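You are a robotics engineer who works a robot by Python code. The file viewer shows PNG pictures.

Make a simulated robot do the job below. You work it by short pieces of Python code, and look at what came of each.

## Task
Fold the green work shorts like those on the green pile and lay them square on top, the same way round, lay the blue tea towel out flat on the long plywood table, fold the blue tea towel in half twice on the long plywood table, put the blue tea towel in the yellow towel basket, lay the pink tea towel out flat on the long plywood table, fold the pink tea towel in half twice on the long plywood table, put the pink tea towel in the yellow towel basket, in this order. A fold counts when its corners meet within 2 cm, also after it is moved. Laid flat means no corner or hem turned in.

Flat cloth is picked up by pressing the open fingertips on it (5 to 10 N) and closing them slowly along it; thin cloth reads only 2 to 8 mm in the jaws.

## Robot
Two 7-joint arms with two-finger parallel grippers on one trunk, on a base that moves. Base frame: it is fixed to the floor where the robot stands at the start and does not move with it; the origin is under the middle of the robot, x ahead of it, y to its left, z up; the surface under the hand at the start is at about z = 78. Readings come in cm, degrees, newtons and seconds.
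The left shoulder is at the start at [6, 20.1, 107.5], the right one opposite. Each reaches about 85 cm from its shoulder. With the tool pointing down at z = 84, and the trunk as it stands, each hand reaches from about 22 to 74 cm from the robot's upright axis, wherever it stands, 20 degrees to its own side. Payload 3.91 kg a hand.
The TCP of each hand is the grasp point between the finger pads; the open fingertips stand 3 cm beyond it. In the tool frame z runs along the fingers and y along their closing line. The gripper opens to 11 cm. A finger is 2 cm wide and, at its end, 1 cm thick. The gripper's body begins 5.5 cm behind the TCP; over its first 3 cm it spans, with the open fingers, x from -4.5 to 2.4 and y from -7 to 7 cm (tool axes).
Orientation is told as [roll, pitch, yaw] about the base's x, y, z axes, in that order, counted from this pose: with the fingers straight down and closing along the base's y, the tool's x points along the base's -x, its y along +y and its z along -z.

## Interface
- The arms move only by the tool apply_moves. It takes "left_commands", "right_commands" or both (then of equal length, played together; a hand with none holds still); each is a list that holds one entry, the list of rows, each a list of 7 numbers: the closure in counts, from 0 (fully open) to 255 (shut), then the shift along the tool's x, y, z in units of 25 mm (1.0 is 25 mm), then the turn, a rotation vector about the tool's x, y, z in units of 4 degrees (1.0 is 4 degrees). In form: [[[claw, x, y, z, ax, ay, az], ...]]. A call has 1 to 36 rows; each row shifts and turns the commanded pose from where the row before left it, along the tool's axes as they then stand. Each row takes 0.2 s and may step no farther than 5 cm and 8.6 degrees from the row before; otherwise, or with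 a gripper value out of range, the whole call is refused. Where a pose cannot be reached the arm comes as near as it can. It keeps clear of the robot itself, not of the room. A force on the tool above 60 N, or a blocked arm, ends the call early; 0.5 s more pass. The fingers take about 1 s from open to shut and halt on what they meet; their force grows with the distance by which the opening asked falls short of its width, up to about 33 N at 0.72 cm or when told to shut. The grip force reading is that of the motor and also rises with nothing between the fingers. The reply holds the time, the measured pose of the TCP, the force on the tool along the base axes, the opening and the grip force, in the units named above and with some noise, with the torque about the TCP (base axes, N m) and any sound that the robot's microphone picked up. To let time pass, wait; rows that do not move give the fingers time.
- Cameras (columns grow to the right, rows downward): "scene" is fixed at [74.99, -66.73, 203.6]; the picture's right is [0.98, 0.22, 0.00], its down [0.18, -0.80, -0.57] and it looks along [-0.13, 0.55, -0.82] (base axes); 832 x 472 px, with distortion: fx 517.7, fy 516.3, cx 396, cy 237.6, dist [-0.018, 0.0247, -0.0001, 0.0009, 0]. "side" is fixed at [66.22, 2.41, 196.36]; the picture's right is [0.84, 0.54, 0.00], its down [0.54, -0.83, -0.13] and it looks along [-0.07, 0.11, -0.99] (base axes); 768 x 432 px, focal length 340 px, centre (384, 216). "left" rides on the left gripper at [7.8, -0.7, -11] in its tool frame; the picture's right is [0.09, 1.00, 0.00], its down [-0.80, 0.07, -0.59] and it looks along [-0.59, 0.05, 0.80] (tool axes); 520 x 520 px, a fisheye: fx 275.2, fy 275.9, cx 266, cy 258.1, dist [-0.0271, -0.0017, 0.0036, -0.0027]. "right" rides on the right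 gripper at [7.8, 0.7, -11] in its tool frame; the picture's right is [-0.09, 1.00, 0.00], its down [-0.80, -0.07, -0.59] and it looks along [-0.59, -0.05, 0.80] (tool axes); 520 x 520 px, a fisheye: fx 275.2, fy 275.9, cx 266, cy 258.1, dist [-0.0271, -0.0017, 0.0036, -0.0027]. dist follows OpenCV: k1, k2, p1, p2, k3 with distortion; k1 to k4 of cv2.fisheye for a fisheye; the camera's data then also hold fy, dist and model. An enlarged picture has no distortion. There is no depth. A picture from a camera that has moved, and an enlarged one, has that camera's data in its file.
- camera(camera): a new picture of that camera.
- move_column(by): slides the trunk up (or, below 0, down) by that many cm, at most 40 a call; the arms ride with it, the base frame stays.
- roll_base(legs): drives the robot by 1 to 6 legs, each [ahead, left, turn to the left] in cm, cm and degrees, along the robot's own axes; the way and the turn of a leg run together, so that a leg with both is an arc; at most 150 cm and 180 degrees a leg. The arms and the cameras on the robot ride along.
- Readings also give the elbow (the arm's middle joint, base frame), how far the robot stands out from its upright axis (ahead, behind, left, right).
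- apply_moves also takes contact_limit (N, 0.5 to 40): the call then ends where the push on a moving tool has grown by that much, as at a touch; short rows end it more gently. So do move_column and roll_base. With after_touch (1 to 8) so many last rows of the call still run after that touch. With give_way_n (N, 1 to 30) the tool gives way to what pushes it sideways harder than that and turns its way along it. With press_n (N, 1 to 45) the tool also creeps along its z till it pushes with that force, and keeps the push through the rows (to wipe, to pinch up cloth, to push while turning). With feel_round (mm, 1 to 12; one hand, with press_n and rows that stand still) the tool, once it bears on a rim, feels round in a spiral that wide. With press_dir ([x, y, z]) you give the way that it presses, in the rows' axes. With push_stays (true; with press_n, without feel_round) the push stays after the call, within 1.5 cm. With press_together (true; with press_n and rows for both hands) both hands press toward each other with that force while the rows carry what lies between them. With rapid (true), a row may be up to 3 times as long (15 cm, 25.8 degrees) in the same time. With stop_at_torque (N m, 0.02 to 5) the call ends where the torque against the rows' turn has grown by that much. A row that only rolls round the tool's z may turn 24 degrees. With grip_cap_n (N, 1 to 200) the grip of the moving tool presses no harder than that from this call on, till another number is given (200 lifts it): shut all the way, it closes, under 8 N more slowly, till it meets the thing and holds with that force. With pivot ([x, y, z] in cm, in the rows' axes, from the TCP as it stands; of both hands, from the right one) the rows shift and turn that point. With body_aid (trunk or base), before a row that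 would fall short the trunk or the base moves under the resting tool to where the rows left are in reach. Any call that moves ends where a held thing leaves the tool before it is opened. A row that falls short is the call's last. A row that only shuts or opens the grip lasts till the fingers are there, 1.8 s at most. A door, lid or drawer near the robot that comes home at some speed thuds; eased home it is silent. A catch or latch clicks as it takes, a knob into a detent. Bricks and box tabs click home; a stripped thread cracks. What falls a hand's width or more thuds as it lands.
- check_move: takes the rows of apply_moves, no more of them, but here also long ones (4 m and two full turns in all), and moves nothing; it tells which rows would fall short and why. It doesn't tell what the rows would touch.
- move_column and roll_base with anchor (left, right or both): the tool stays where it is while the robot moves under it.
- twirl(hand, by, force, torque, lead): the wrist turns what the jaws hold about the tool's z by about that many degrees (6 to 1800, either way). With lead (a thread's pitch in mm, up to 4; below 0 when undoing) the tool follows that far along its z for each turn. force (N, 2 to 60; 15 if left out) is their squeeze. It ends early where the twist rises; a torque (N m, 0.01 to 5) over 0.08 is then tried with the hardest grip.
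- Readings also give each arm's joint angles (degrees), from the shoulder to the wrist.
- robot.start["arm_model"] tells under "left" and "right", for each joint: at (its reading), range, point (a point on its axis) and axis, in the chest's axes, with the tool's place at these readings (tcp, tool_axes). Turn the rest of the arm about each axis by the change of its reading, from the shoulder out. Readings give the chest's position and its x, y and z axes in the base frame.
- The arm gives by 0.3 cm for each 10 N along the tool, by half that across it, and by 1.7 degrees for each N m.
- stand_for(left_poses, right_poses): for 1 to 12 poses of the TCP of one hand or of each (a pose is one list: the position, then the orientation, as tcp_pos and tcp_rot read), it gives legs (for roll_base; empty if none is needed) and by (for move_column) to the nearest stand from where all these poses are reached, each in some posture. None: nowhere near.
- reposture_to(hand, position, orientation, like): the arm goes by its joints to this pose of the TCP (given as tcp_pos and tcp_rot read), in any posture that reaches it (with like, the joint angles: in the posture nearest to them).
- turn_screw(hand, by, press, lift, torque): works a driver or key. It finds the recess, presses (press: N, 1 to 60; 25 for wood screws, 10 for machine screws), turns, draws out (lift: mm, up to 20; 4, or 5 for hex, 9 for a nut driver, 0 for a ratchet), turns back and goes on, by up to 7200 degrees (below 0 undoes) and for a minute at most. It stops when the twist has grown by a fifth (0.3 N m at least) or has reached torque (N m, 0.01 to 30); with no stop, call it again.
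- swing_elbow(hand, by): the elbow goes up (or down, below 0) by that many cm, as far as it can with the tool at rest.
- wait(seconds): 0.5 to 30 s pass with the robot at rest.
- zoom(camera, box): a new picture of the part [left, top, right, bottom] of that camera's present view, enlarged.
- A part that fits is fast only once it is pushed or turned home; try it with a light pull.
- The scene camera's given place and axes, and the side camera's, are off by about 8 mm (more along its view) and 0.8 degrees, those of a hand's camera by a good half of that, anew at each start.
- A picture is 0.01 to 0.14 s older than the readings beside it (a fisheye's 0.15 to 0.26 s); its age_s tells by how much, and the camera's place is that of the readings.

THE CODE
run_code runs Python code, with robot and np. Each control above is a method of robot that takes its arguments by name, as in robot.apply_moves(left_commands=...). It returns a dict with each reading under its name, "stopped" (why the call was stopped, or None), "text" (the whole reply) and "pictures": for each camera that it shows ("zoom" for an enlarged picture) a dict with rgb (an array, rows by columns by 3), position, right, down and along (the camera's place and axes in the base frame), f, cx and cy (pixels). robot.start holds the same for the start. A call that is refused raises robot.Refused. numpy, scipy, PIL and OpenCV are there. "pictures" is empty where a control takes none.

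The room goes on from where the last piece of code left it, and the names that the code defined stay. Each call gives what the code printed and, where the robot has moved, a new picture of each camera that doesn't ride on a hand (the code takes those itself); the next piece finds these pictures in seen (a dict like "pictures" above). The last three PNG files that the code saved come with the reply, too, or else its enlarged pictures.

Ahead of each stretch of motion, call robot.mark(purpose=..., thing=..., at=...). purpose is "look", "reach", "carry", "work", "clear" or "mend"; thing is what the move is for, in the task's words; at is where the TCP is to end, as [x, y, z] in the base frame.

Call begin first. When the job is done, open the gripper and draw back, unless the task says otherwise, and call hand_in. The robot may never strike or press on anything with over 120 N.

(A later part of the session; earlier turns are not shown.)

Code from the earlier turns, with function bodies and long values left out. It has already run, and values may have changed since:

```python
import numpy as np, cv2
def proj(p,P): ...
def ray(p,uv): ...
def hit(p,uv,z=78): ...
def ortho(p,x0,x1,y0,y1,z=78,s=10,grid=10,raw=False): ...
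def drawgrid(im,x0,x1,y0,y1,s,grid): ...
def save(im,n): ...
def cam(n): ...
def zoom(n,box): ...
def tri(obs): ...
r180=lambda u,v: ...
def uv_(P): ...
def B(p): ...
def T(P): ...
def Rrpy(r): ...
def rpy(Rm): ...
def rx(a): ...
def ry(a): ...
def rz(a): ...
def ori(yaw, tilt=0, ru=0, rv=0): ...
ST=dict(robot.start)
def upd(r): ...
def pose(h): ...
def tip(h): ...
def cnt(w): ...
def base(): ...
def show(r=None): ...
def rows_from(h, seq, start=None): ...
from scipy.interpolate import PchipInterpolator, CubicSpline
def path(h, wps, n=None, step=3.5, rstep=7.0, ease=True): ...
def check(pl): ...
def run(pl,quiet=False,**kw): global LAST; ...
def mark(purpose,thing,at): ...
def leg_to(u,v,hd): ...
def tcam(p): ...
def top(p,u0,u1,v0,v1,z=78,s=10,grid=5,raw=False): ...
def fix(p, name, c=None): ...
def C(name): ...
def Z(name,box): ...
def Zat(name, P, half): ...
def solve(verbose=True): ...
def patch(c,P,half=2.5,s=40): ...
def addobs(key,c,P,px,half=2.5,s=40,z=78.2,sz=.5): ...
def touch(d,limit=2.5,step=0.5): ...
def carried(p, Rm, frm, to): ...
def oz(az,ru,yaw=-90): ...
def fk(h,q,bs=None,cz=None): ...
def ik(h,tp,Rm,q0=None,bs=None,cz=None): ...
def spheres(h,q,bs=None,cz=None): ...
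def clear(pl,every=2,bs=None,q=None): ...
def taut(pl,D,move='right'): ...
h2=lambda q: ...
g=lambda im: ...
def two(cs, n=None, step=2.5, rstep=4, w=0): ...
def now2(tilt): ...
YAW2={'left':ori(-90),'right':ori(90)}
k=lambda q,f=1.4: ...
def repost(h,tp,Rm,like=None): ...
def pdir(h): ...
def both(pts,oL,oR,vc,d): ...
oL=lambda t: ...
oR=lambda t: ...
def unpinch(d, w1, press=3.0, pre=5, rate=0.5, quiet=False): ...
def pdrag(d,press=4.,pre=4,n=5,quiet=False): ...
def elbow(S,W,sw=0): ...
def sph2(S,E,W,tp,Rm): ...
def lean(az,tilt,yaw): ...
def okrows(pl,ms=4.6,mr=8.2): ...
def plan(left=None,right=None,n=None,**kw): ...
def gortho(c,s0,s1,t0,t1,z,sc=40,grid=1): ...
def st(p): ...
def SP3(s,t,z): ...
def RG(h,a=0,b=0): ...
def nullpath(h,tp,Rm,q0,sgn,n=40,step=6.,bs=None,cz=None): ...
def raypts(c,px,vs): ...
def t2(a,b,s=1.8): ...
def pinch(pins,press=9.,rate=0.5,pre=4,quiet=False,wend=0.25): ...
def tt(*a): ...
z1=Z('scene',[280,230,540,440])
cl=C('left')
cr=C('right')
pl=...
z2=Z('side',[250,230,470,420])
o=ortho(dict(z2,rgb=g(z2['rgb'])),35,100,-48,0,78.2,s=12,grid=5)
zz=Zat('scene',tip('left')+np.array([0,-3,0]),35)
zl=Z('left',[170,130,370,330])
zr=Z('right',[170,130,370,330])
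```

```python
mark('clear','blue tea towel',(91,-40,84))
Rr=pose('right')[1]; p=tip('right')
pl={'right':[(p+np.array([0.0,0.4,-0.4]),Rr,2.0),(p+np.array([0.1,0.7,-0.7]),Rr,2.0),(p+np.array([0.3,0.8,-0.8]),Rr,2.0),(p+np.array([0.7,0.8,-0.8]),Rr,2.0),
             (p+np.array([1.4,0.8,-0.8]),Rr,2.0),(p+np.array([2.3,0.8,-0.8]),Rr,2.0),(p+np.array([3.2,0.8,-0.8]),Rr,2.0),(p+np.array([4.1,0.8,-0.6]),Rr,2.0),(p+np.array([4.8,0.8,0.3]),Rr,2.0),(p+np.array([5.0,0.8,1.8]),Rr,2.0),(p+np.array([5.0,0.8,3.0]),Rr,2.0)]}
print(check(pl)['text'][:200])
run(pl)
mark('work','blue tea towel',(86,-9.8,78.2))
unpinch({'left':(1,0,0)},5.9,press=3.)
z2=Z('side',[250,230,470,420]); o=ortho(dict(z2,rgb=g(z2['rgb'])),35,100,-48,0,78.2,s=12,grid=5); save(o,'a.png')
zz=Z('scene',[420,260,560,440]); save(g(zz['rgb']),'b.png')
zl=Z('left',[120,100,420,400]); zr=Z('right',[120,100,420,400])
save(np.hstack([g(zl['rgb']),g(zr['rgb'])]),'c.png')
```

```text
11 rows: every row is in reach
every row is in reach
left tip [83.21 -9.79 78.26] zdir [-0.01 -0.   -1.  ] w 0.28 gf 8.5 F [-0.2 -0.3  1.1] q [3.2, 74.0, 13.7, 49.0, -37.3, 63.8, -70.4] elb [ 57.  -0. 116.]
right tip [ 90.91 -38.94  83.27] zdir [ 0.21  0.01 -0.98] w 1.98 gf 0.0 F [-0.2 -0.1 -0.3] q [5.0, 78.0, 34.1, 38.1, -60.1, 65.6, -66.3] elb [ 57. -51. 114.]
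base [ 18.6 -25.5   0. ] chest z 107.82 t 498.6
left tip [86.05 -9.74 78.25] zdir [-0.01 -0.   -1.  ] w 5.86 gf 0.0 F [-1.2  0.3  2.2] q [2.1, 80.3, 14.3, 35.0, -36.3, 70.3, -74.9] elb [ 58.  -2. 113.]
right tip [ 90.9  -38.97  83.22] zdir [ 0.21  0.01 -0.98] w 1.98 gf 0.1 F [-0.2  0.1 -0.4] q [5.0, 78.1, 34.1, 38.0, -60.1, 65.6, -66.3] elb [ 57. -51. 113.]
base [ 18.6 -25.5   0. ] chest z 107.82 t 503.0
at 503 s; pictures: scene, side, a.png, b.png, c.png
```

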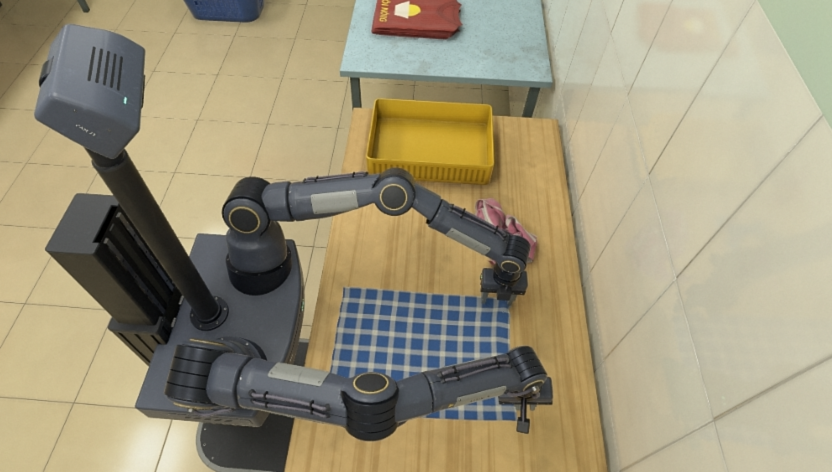

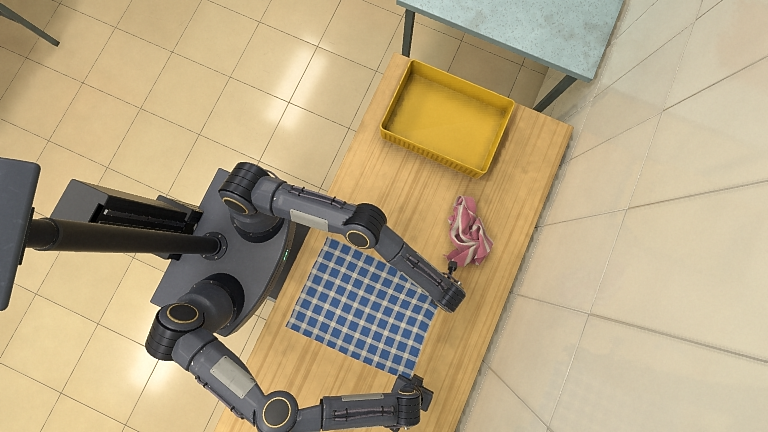

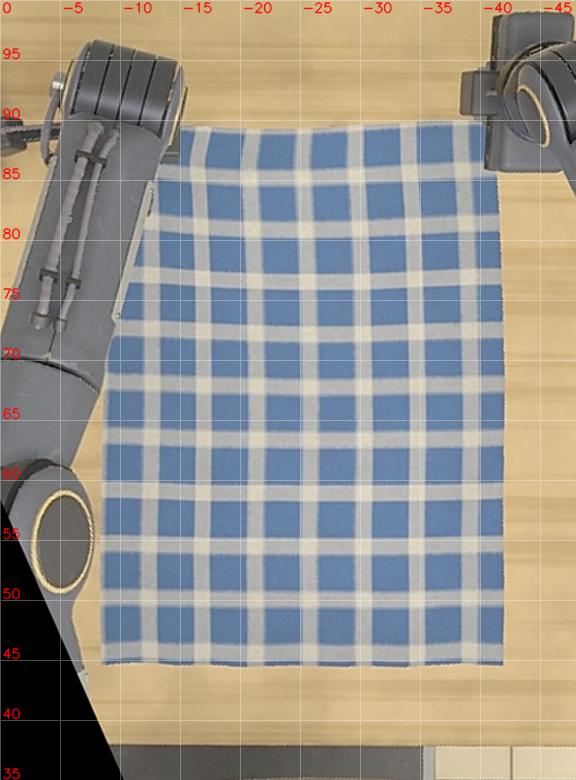

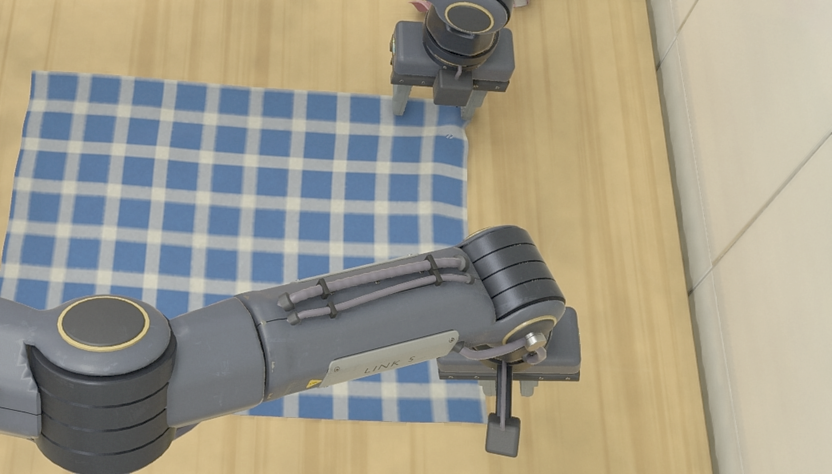

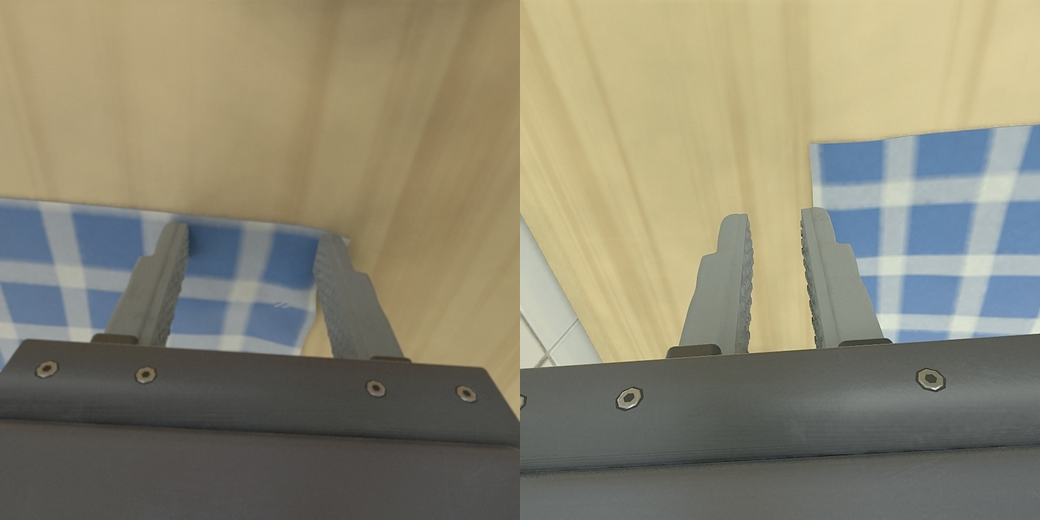

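```python
mark('reach','blue tea towel',(67.3,-25,86))
a=tip('left'); b_=tip('right')
pl=plan(left=[(a+np.array([0,0,3.0]),None,None),((79,-10.3,87),None,6.2),((67.3,-10.7,87),YAW2['left'],6.2)],
        right=[(b_+np.array([-1.5,0,2.0]),None,None),((80,-39.3,88),None,6.2),((67.3,-39.6,87),YAW2['right'],6.2)],step=2.0)
print(check(pl)['text'][:200])
run(pl)
upd(robot.wait(seconds=1.5))
z2=Z('side',[250,210,470,410]); o=ortho(dict(z2,rgb=g(z2['rgb'])),38,96,-48,-2,78.2,s=12,grid=5); 
z1=Z('scene',[310,260,560,440]); o1=ortho(dict(z1,rgb=g(z1['rgb'])),38,96,-48,-2,78.2,s=12,grid=5); save(np.hstack([np.array(o),np.array(o1)]),'a.png')
cl=C('left'); cr=C('right')
ol=ortho(dict(cl,rgb=g(cl['rgb'])),38,96,-25,-2,78.2,s=14,grid=5); orr=ortho(dict(cr,rgb=g(cr['rgb'])),38,96,-48,-25,78.2,s=14,grid=5)
save(np.hstack([np.array(ol),np.array(orr)]),'b.png')
zz=Zat('scene',np.array([87,-13,78.2]),35); save(g(zz['rgb']),'c.png')
for h in('left','right'): print(h,[j['range'] for j in robot.start['arm_model'][h]['joints']] if 'joints' in robot.start['arm_model'][h] else robot.start['arm_model'][h].keys())
```

```text
15 rows: every row is in reach
every row is in reach
left tip [ 67.25 -10.68  86.96] zdir [-0. -0. -1.] w 6.17 gf 0.1 F [-0.4  0.2 -0.3] q [0.6, 43.6, 12.2, 97.2, -38.1, 49.9, -54.0] elb [ 48.   3. 131.]
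right tip [ 67.32 -39.64  86.93] zdir [-0.  0. -1.] w 6.23 gf 0.2 F [ 0.2 -0.5 -0.1] q [16.3, 49.1, 35.7, 97.2, -56.1, 59.9, -41.7] elb [ 49. -60. 126.]
base [ 18.6 -25.5   0. ] chest z 107.78 t 506.5
left dict_keys(['at', 'range', 'point', 'axis', 'slides', 'tcp', 'tool_axes'])
right dict_keys(['at', 'range', 'point', 'axis', 'slides', 'tcp', 'tool_axes'])
at 508 s; pictures: scene, side, a.png, b.png, c.png
```

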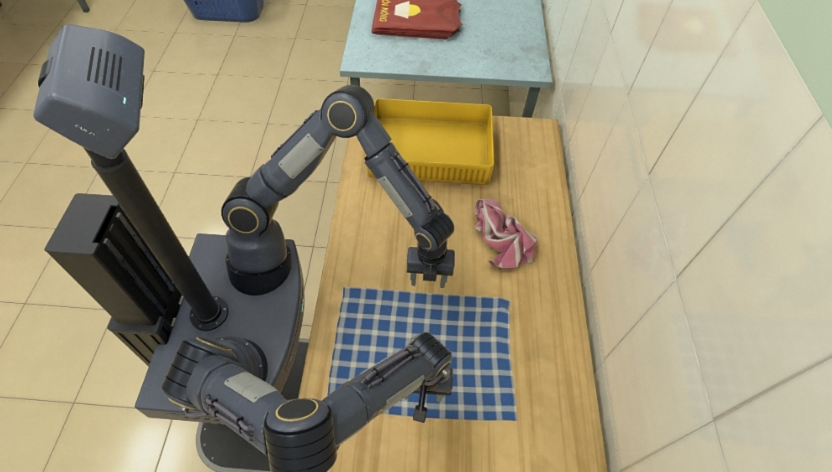

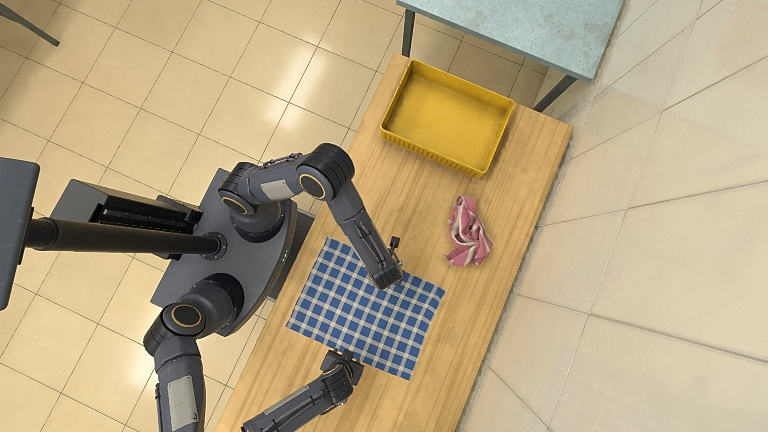

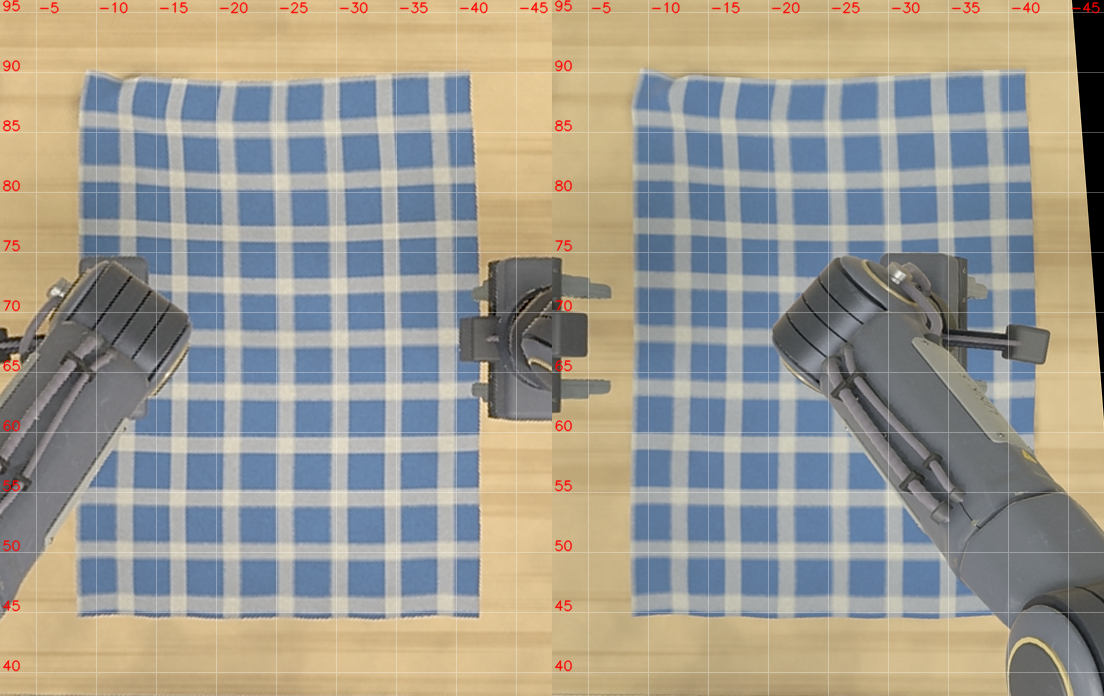

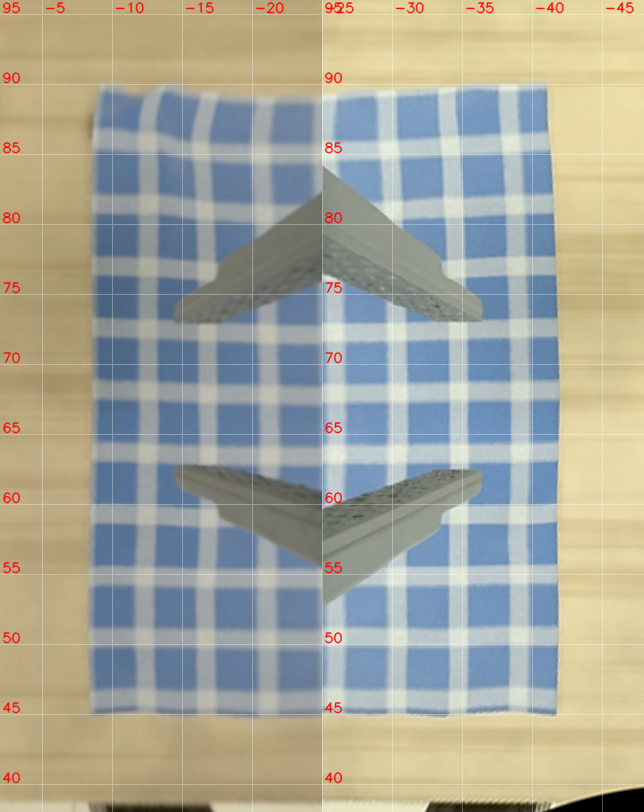

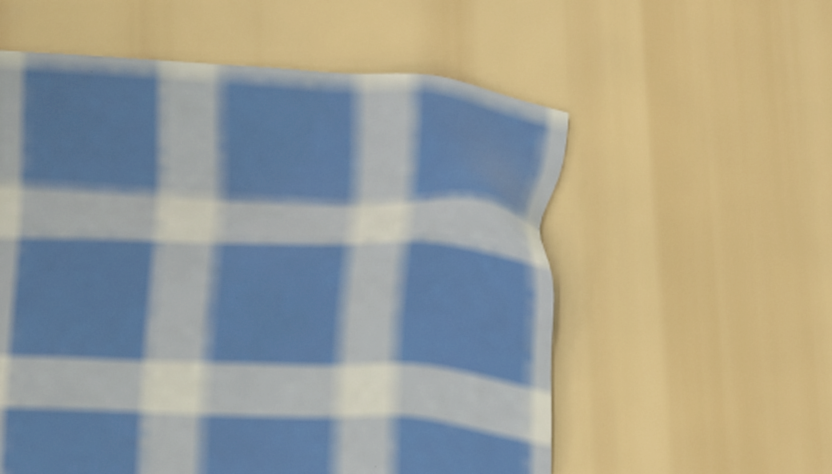

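```python
for h in('left','right'): print(h,np.round(robot.start['arm_model'][h]['range']).tolist())
def laytest(th,uc,v0,v1,tilt=0,d=29.2):
    s=np.sign(v1-v0)
    cs=[now2(0),((67.4,-25.2,100),0,0,d),((uc,(v0-25.2)/2,101),th/2,0,d),((uc,v0,100),th,0,d),((uc,v0+s*4,96.5),th,0,d),((uc,(v0+v1)/2+s*2,88),th,0,d),((uc,v1,79.5),th,0,d),((uc,v1+s*4,79.5),th,0,d)]
    p=two(cs,step=3.5,rstep=7,w=0)
    n=len(p['left'])
    sub={h:s_[::2][:36] for h,s_ in p.items()}
    print(th,uc,v0,v1,n,check(sub)['text'][:500].replace('\n',' | '))
    try: print(clear(p,3))
    except Exception as e: print('clear err',e)
for th in(-90,90):
    for v0,v1 in((-12,-39),(-39,-12)):
        laytest(th,66,v0,v1)
```

```text
left [[-129.0, 129.0], [-84.0, 118.0], [-147.0, 147.0], [2.0, 152.0], [-164.0, 164.0], [-115.0, 115.0], [-172.0, 172.0]]
right [[-129.0, 129.0], [-84.0, 118.0], [-147.0, 147.0], [2.0, 152.0], [-164.0, 164.0], [-115.0, 115.0], [-172.0, 172.0]]
15 rows: left hand would fall short: row 15 (row 15: joint 4 at its end (1 is at the shoulder); short by 3.7 cm and 0.0 degrees; no clear posture reaches the last pose from here; it does with the base 0.0 cm ahead and -20.0 to the left; with body_aid the robot looks for a place from which the rows are in reach)
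-90 66 -12 -39 30 left hand would fall short: row 15 (row 15: joint 4 at its end (1 is at the shoulder); short by 3.7 cm and 0.0 degrees; no clear posture reaches the last pose from here; it does with the base 0.0 cm ahead and -20.0 to the left; with body_aid the robot looks for a place from which the rows are in reach)
row, arm-arm gap, ik err [(0, 17.0, 0.0), (3, 17.2, 0.0), (6, 17.2, 0.0), (9, 17.2, 0.0), (12, 14.2, 0.0), (15, 3.8, 0.0), (18, 2.7, 0.0), (21, 6.7, 0.0), (24, 8.2, 0.0), (27, 5.1, 0.8), (29, 6.7, 2.0)]
{'left': array([ -30.,  104.,   28.,    2.,  -45.,   81., -145.]), 'right': array([ -1.,  41.,   0., 130., -66.,  22.,  67.])}
{'left': array([ -30.44138999,  104.22328325,   28.0213122 ,    2.        ,
        -45.35045107,   81.04298211, -145.43000955]), 'right': array([ -1.35357486,  41.29203794,   0.4288384 , 130.07588047,
       -66.39281804,  22.29300694,  66.52534143])}
15 rows: left hand would fall short: row 9, 10 (row 9: joint 4 at its end (1 is at the shoulder); short by 3.5 cm and 8.0 degrees; another posture of the arm reaches the last pose; with body_aid the robot looks for a place from which the rows are in reach)
-90 66 -39 -12 30 left hand would fall short: row 9, 10 (row 9: joint 4 at its end (1 is at the shoulder); short by 3.5 cm and 8.0 degrees; another posture of the arm reaches the last pose; with body_aid the robot looks for a place from which the rows are in reach)
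row, arm-arm gap, ik err [(0, 17.0, 0.0), (3, 17.2, 0.0), (6, 17.2, 0.0), (9, 17.2, 0.0), (12, 17.2, 0.0), (15, 4.8, 0.8), (18, 2.4, 0.4), (21, 6.7, 0.0), (24, 7.4, 0.0), (27, 6.0, 0.0), (29, 5.1, 0.0)]
{'left': array([   9.,   69.,   20.,   59.,  -45.,   62., -156.]), 'right': array([-35.,  73.,  22.,  89., -50.,  49.,  88.])}
{'left': array([   8.68984154,   68.74900068,   20.222381  ,   59.44984755,
        -45.34026776,   61.82508378, -155.70689894]), 'right': array([-35.46638489,  72.93118963,  22.21217742,  88.5979362 ,
       -49.96067607,  48.70417864,  88.3213266 ])}
15 rows: right hand would fall short: row 9 (row 9: joint 4 at its end (1 is at the shoulder); short by 3.0 cm and 7.0 degrees; another posture of the arm reaches the last pose; with body_aid the robot looks for a place from which the rows are in reach)
90 66 -12 -39 30 right hand would fall short: row 9 (row 9: joint 4 at its end (1 is at the shoulder); short by 3.0 cm and 7.0 degrees; another posture of the arm reaches the last pose; with body_aid the robot looks for a place from which the rows are in reach)
row, arm-arm gap, ik err [(0, 17.0, 0.0), (3, 17.2, 0.0), (6, 17.2, 0.0), (9, 17.2, 0.0), (12, 17.2, 0.0), (15, 4.9, 0.8), (18, 2.4, 0.4), (21, 8.4, 0.0), (24, 8.3, 0.0), (27, 6.0, 0.0), (29, 4.9, 0.0)]
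{'left': array([-46.,  70.,   7.,  89., -30.,  41.,  76.]), 'right': array([  17.,   73.,   39.,   60.,  -63.,   69., -150.])}
{'left': array([-46.18960161,  70.2594943 ,   7.13274492,  88.56905226,
       -30.3486975 ,  41.32463022,  76.00775984]), 'right': array([  16.6336292 ,   72.96124257,   38.82243914,   59.51467793,
        -63.43748312,   69.41275598, -149.712569  ])}
15 rows: right hand would fall short: row 15 (row 15: joint 4 at its end (1 is at the shoulder); short by 3.4 cm and 0.0 degrees; no clear posture reaches the last pose from here; it does with the base 14.1 cm ahead and 14.1 to the left; with body_aid the robot looks for a place from which the rows are in reach)
90 66 -39 -12 30 right hand would fall short: row 15 (row 15: joint 4 at its end (1 is at the shoulder); short by 3.4 cm and 0.0 degrees; no clear posture reaches the last pose from here; it does with the base 14.1 cm ahead and 14.1 to the left; with body_aid the robot looks for a place from which the rows are in reach)
row, arm-arm gap, ik err [(0, 17.0, 0.0), (3, 17.2, 0.0), (6, 17.2, 0.0), (9, 17.2, 0.0), (12, 15.9, 0.0), (15, 6.2, 0.0), (18, 4.9, 0.0), (21, 8.4, 0.0), (24, 9.3, 0.0), (27, 5.1, 0.8), (29, 6.8, 2.0)]
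{'left': array([-16.,  43., -16., 130., -42.,  13.,  46.]), 'right': array([ -30.,  104.,   46.,    2.,  -63.,   81., -145.])}
{'left': array([-16.27943481,  42.73912339, -16.46658079, 130.06597272,
       -42.38600919,  13.2488439 ,  45.63971469]), 'right': array([ -30.19824672,  104.41451632,   45.94218676,    2.        ,
        -63.3959221 ,   81.33110383, -145.24020799])}
at 508 s; pictures: scene, side
```

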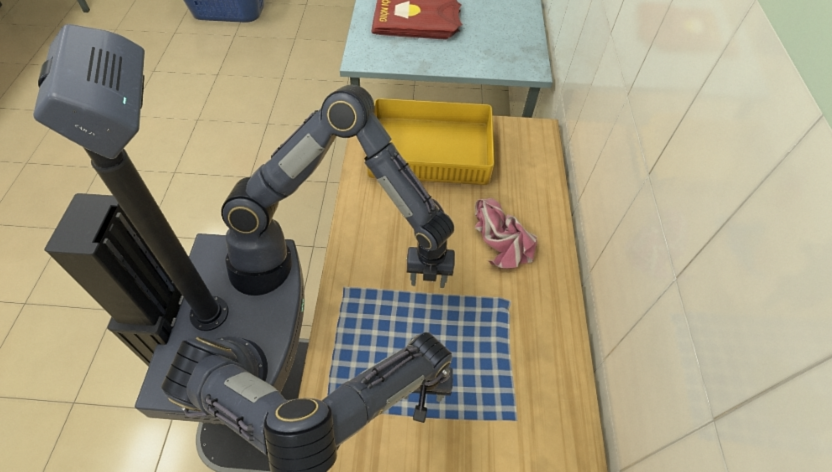

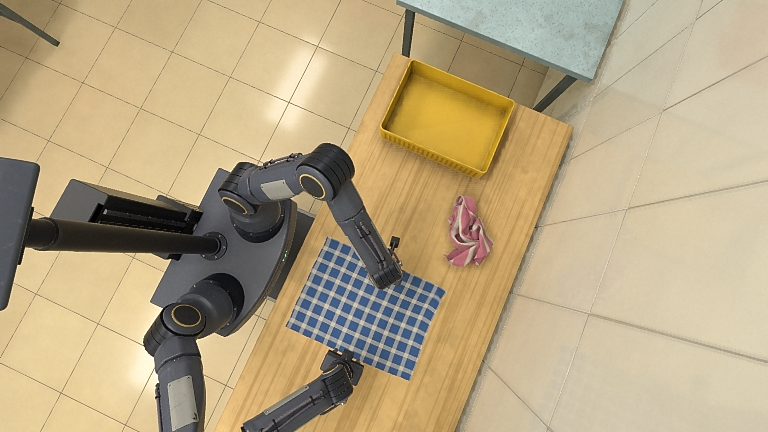

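```python
def two2(cs,n=None,step=2.5,rstep=4,w=0):
    # cs: (centre, line yaw, tilt left, tilt right, spacing); first entry is the present state
    A=np.array([[*c,a,tl,tr,d] for c,a,tl,tr,d in cs],float); c=[0]
    for i in range(1,len(A)):
        dd=A[i]-A[i-1]; c.append(c[-1]+max((np.linalg.norm(dd[:3])+abs(np.radians(dd[3]))*A[i,6]/2+abs(dd[6])/2)/step,abs(dd[3])/rstep,abs(dd[4])/rstep,abs(dd[5])/rstep,.3))
    c=np.array(c); f=PchipInterpolator(c,A)
    n=n or int(np.ceil(c[-1]+2)); wt=np.ones(n)
    if n>=6: wt[0]=wt[-1]=.25; wt[1]=wt[-2]=.6; wt[2]=wt[-3]=.85
    out={'left':[],'right':[]}
    for t in np.minimum(np.cumsum(wt)/wt.sum()*c[-1],c[-1]):
        x=f(t); Rz=rz(x[3])
        for h,sg,k in(('left',1,4),('right',-1,5)): out[h].append((x[:3]+Rz@np.array([0,sg*x[6]/2,0]),Rz@ry(-x[k])@YAW2[h],w))
    return out
def now22(tl=0,tr=0):
    c,a,_,d=now2(0); return (c,a,tl,tr,d)
th=-40; D=rz(th)@np.array([-1,0,0.]); E=np.array([65.0,-18.5,0]); d=29.2
P=lambda s,z: E-D*s+np.array([0,0,z])
cs=[now22(),((69,-26,100),-3,3,2,d),(P(25.5,100.5),th,28,8,d),(P(22.5,97),th,24,6,d),(P(11,88),th,10,2,d),(P(0,79.5),th,0,0,d),(P(-4.5,79.5),th,0,0,d)]
p=two2(cs,step=3.5,rstep=7); print(len(p['left']),check(p)['text'][:400]); clear(p,2)
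mark('reach','blue tea towel',(67.4,-25.2,78.2))
pl=plan(left=[((67.42,-10.6,78.8),YAW2['left'],6.2)],right=[((67.42,-39.8,78.8),YAW2['right'],6.2)],step=1.6)
run(pl,quiet=True)
touch({'left':(67.42,-10.6,77.9),'right':(67.42,-39.8,77.9)},limit=2.5,step=0.3)
zl=Z('left',[120,100,420,400]); zr=Z('right',[120,100,420,400])
ol=ortho(dict(zl,rgb=g(zl['rgb'])),58,77,-18,-6,78.2,s=40,grid=1); orr=ortho(dict(zr,rgb=g(zr['rgb'])),58,77,-44,-32,78.2,s=40,grid=1)
save(np.hstack([np.array(ol),np.array(orr)]),'b.png')
```

```text
25 rows: every row is in reach
25 every row is in reach
row, arm-arm gap, ik err [(0, 17.0, 0.0), (2, 17.1, 0.0), (4, 17.2, 0.0), (6, 17.2, 0.0), (8, 17.3, 0.0), (10, 17.5, 0.0), (12, 17.6, 0.0), (14, 17.5, 0.0), (16, 17.3, 0.0), (18, 17.2, 0.0), (20, 17.2, 0.0), (22, 17.2, 0.0), (24, 17.2, 0.0)]
{'left': array([  13.,   54.,   14.,   88.,  -45.,   47., -100.]), 'right': array([-11.,  57.,  23., 117., -68.,  40.,  40.])}
STOPPED: stopped in row 4 (right hand): the force on the tool changed by as much as was asked; the commanded pose now lies on the row's line, as far along as the tool got
left tip [ 67.44 -10.61  78.26] zdir [ 0.    0.01 -1.  ] w 6.17 gf 0.1 F [-0.4 -0.  -0.4] q [0.6, 54.6, 6.8, 96.3, -43.9, 39.2, -49.8] elb [ 52.   2. 126.]
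right tip [ 67.47 -39.85  78.22] zdir [-0.  0. -1.] w 6.23 gf 0.0 F [0.2 0.1 0.4] q [16.5, 59.0, 29.4, 96.1, -64.6, 51.3, -37.5] elb [ 52. -59. 121.]
base [ 18.6 -25.5   0. ] chest z 107.78 t 511.4
at 511 s; pictures: scene, side, b.png
```

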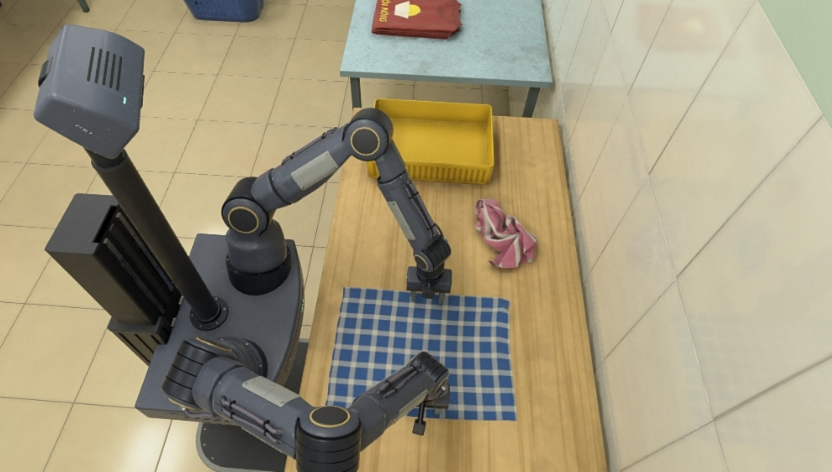

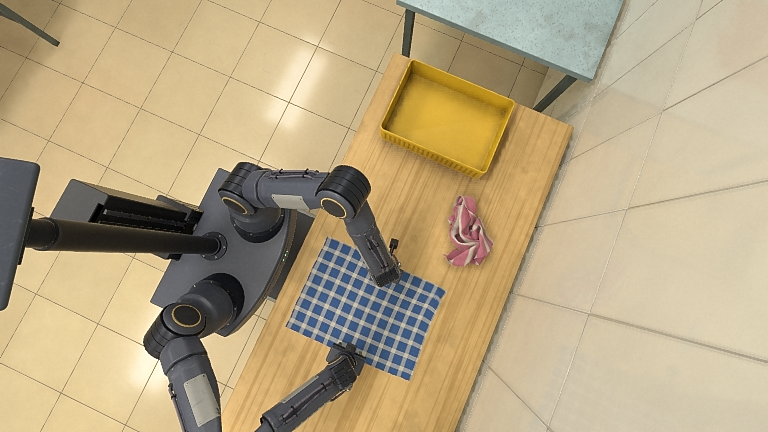

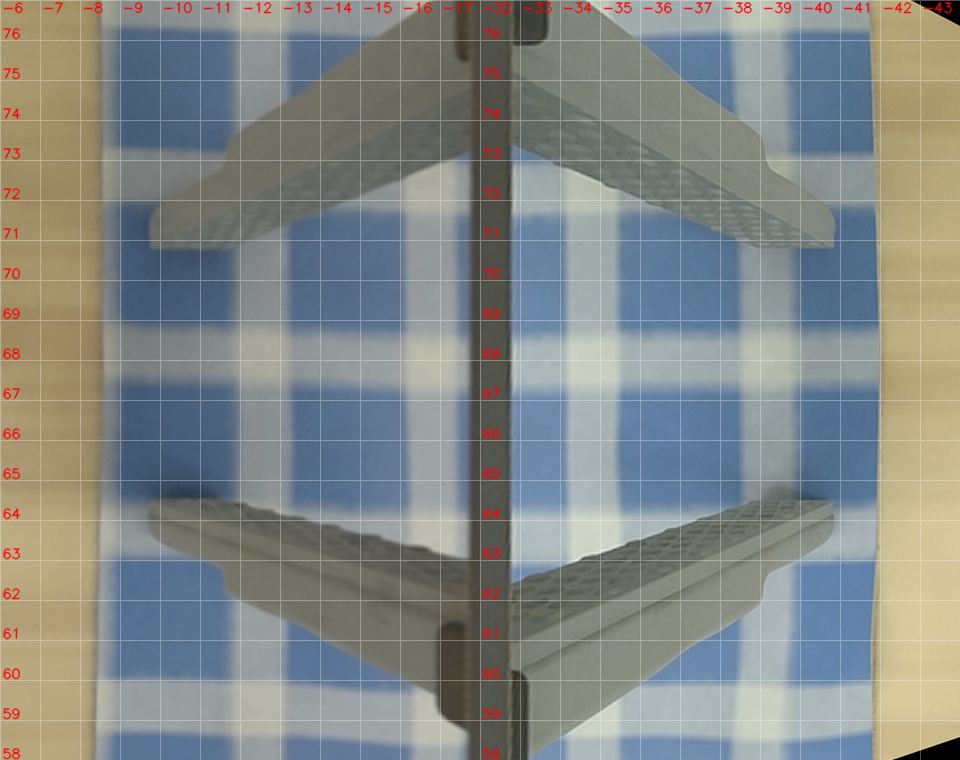

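```python
mark('work','blue tea towel',(67.4,-25.2,78.2))
pinch({'left':None,'right':None},press=9.,rate=0.6,pre=4)
zl=Z('left',[120,100,420,400]); zr=Z('right',[120,100,420,400])
save(np.hstack([g(zl['rgb']),g(zr['rgb'])]),'c.png')
z2=Z('side',[250,210,470,410]); o=ortho(dict(z2,rgb=g(z2['rgb'])),38,96,-48,-2,78.2,s=12,grid=5); 
z1=Z('scene',[310,260,560,440]); o1=ortho(dict(z1,rgb=g(z1['rgb'])),38,96,-48,-2,78.2,s=12,grid=5); save(np.hstack([np.array(o),np.array(o1)]),'a.png')
```

```text
left tip [ 67.56 -10.63  78.19] zdir [ 0.01  0.01 -1.  ] w 0.25 gf 32.7 F [ 0.6 -0.9  7.9] q [0.6, 54.8, 6.7, 96.0, -44.0, 38.9, -49.9] elb [ 52.   2. 126.]
right tip [ 67.44 -39.72  78.18] zdir [ 0.01 -0.   -1.  ] w 0.4 gf 3.5 F [-0.9  0.7  8.6] q [15.9, 59.1, 28.9, 96.2, -64.9, 51.0, -37.3] elb [ 52. -59. 121.]
base [ 18.6 -25.5   0. ] chest z 107.79 t 525.8
at 526 s; pictures: scene, side, c.png, a.png
```

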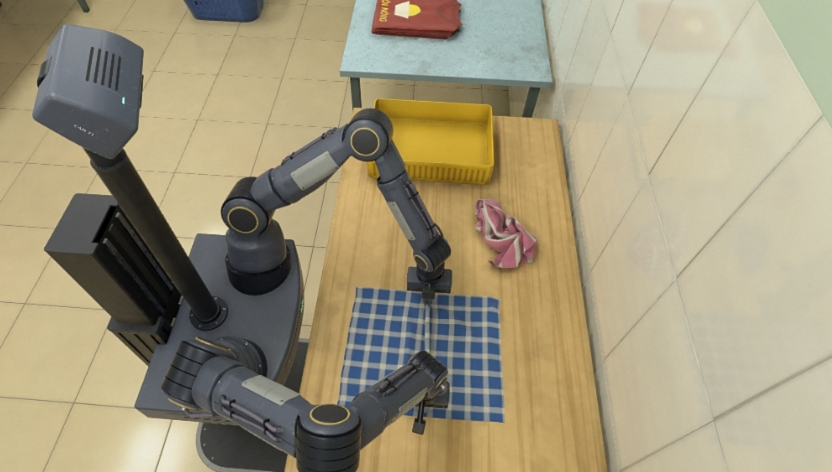

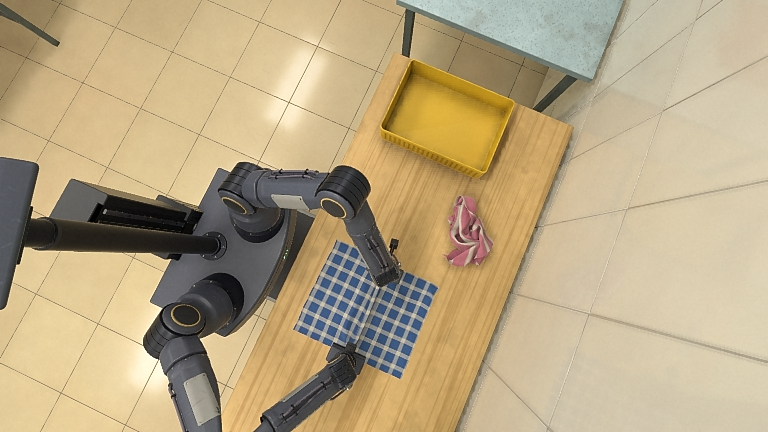

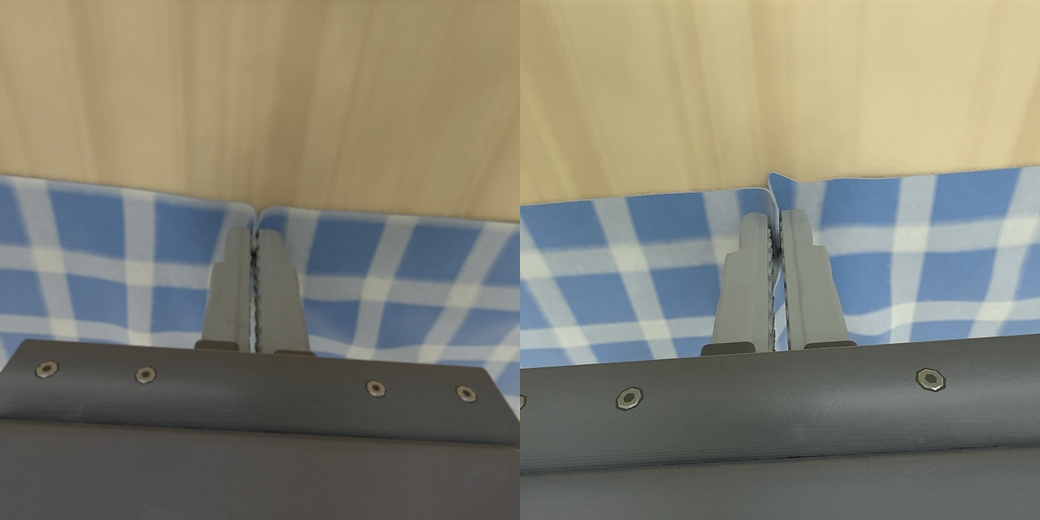

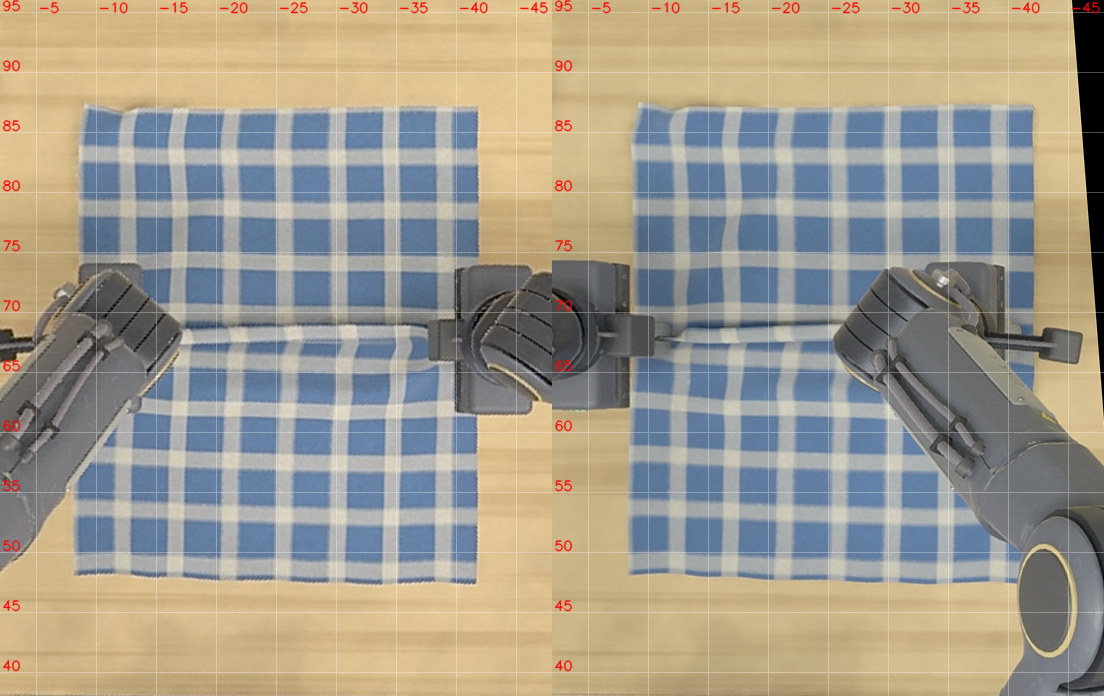

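```python
upd(robot.wait(seconds=0.5)); show()
zl=Z('left',[210,190,330,310]); zr=Z('right',[210,170,330,290])
save(np.hstack([g(zl['rgb']),g(zr['rgb'])]),'c.png')
zz=Zat('scene',tip('right')+np.array([0,0,1]),30); save(g(zz['rgb']),'a.png')
zz=Zat('side',tip('right')+np.array([0,3,1]),25); save(g(zz['rgb']),'b.png')
```

```text
left tip [ 67.56 -10.63  78.19] zdir [ 0.01  0.01 -1.  ] w 0.25 gf 33.5 F [ 0.7 -1.   7.4] q [0.5, 54.8, 6.6, 96.0, -44.0, 38.9, -49.8] elb [ 52.   2. 126.]
right tip [ 67.44 -39.72  78.18] zdir [ 0.01 -0.   -1.  ] w 0.4 gf 3.3 F [-0.8  0.9  8.4] q [15.9, 59.1, 28.9, 96.2, -64.9, 51.0, -37.3] elb [ 52. -59. 121.]
base [ 18.6 -25.5   0. ] chest z 107.79 t 526.3
at 526 s; pictures: scene, side, c.png, a.png, b.png
```

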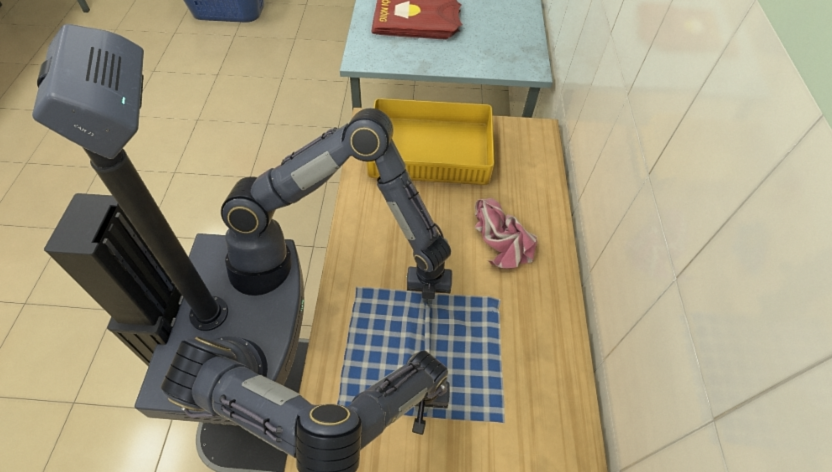

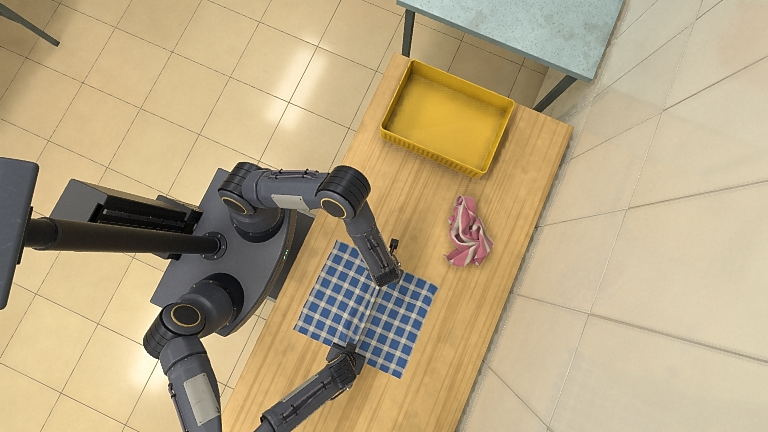

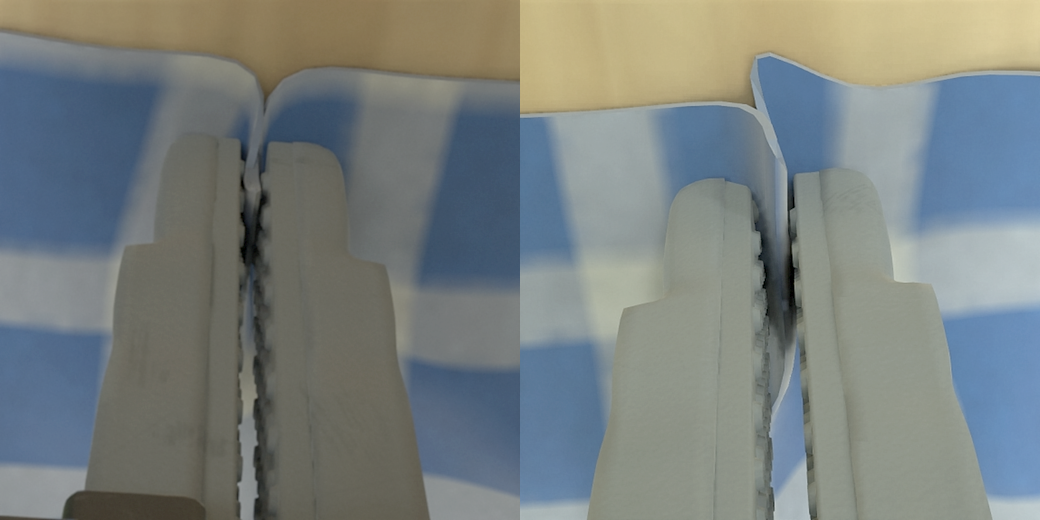

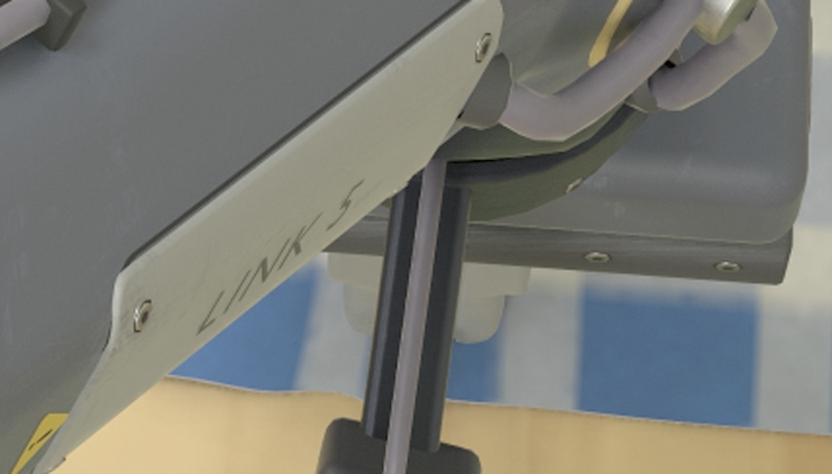

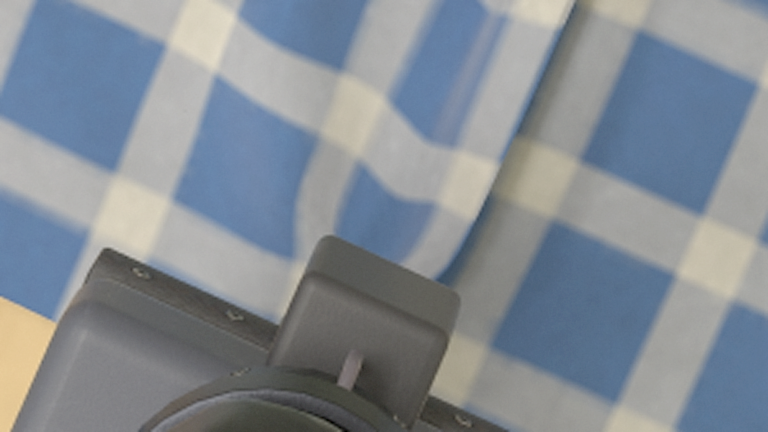

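```python
mark('work','blue tea towel',(65,-18.5,79.5))
d=29.1
pl=two2([now22(),((67.5,-25.2,88),0,0,0,d)],step=1.6); run(pl)
if ST['right_grip_width']>0.12 and ST['left_grip_width']>0.12:
    cs=[now22(),((68.5,-25.6,97),-1,2,1,d),((73,-28.5,101.5),-14,12,4,d),(P(25.5,100.5),th,26,8,d)]
    pl=two2(cs,step=2.2,rstep=4); print(check(pl)['text'][:200]); run(pl)
z1=Z('scene',[360,240,600,440]); save(g(z1['rgb']),'a.png')
cl=C('left'); cr=C('right')
save(np.hstack([g(cl['rgb']),g(cr['rgb'])]),'c.png')
```

```text
left tip [ 67.47 -10.6   87.59] zdir [-0. -0. -1.] w 0.25 gf 33.3 F [-0.5 -0.2 -0.5] q [0.5, 43.0, 12.3, 96.7, -37.3, 50.7, -54.9] elb [ 48.   3. 131.]
right tip [ 67.48 -39.84  87.64] zdir [ 0.  0. -1.] w 0.25 gf 33.0 F [ 0.4 -0.2 -0.3] q [15.8, 47.9, 35.1, 96.9, -54.5, 60.0, -42.7] elb [ 49. -60. 127.]
base [ 18.6 -25.5   0. ] chest z 107.79 t 528.6
21 rows: every row is in reach
every row is in reach
left tip [ 94.01 -23.72 100.48] zdir [ 0.34 -0.28 -0.9 ] w 0.25 gf 32.9 F [ 0.1  0.4 -0.6] q [-9.9, 73.0, 28.0, 20.7, -36.0, 70.8, -112.2] elb [ 56.  -7. 119.]
right tip [ 75.28 -46.   100.41] zdir [ 0.11 -0.09 -0.99] w 0.25 gf 32.8 F [ 0.5  0.2 -0.1] q [11.3, 39.6, 32.2, 78.1, -48.3, 74.1, -19.7] elb [ 46. -58. 131.]
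base [ 18.6 -25.5   0. ] chest z 107.78 t 533.2
at 534 s; pictures: scene, side, a.png, c.png
```

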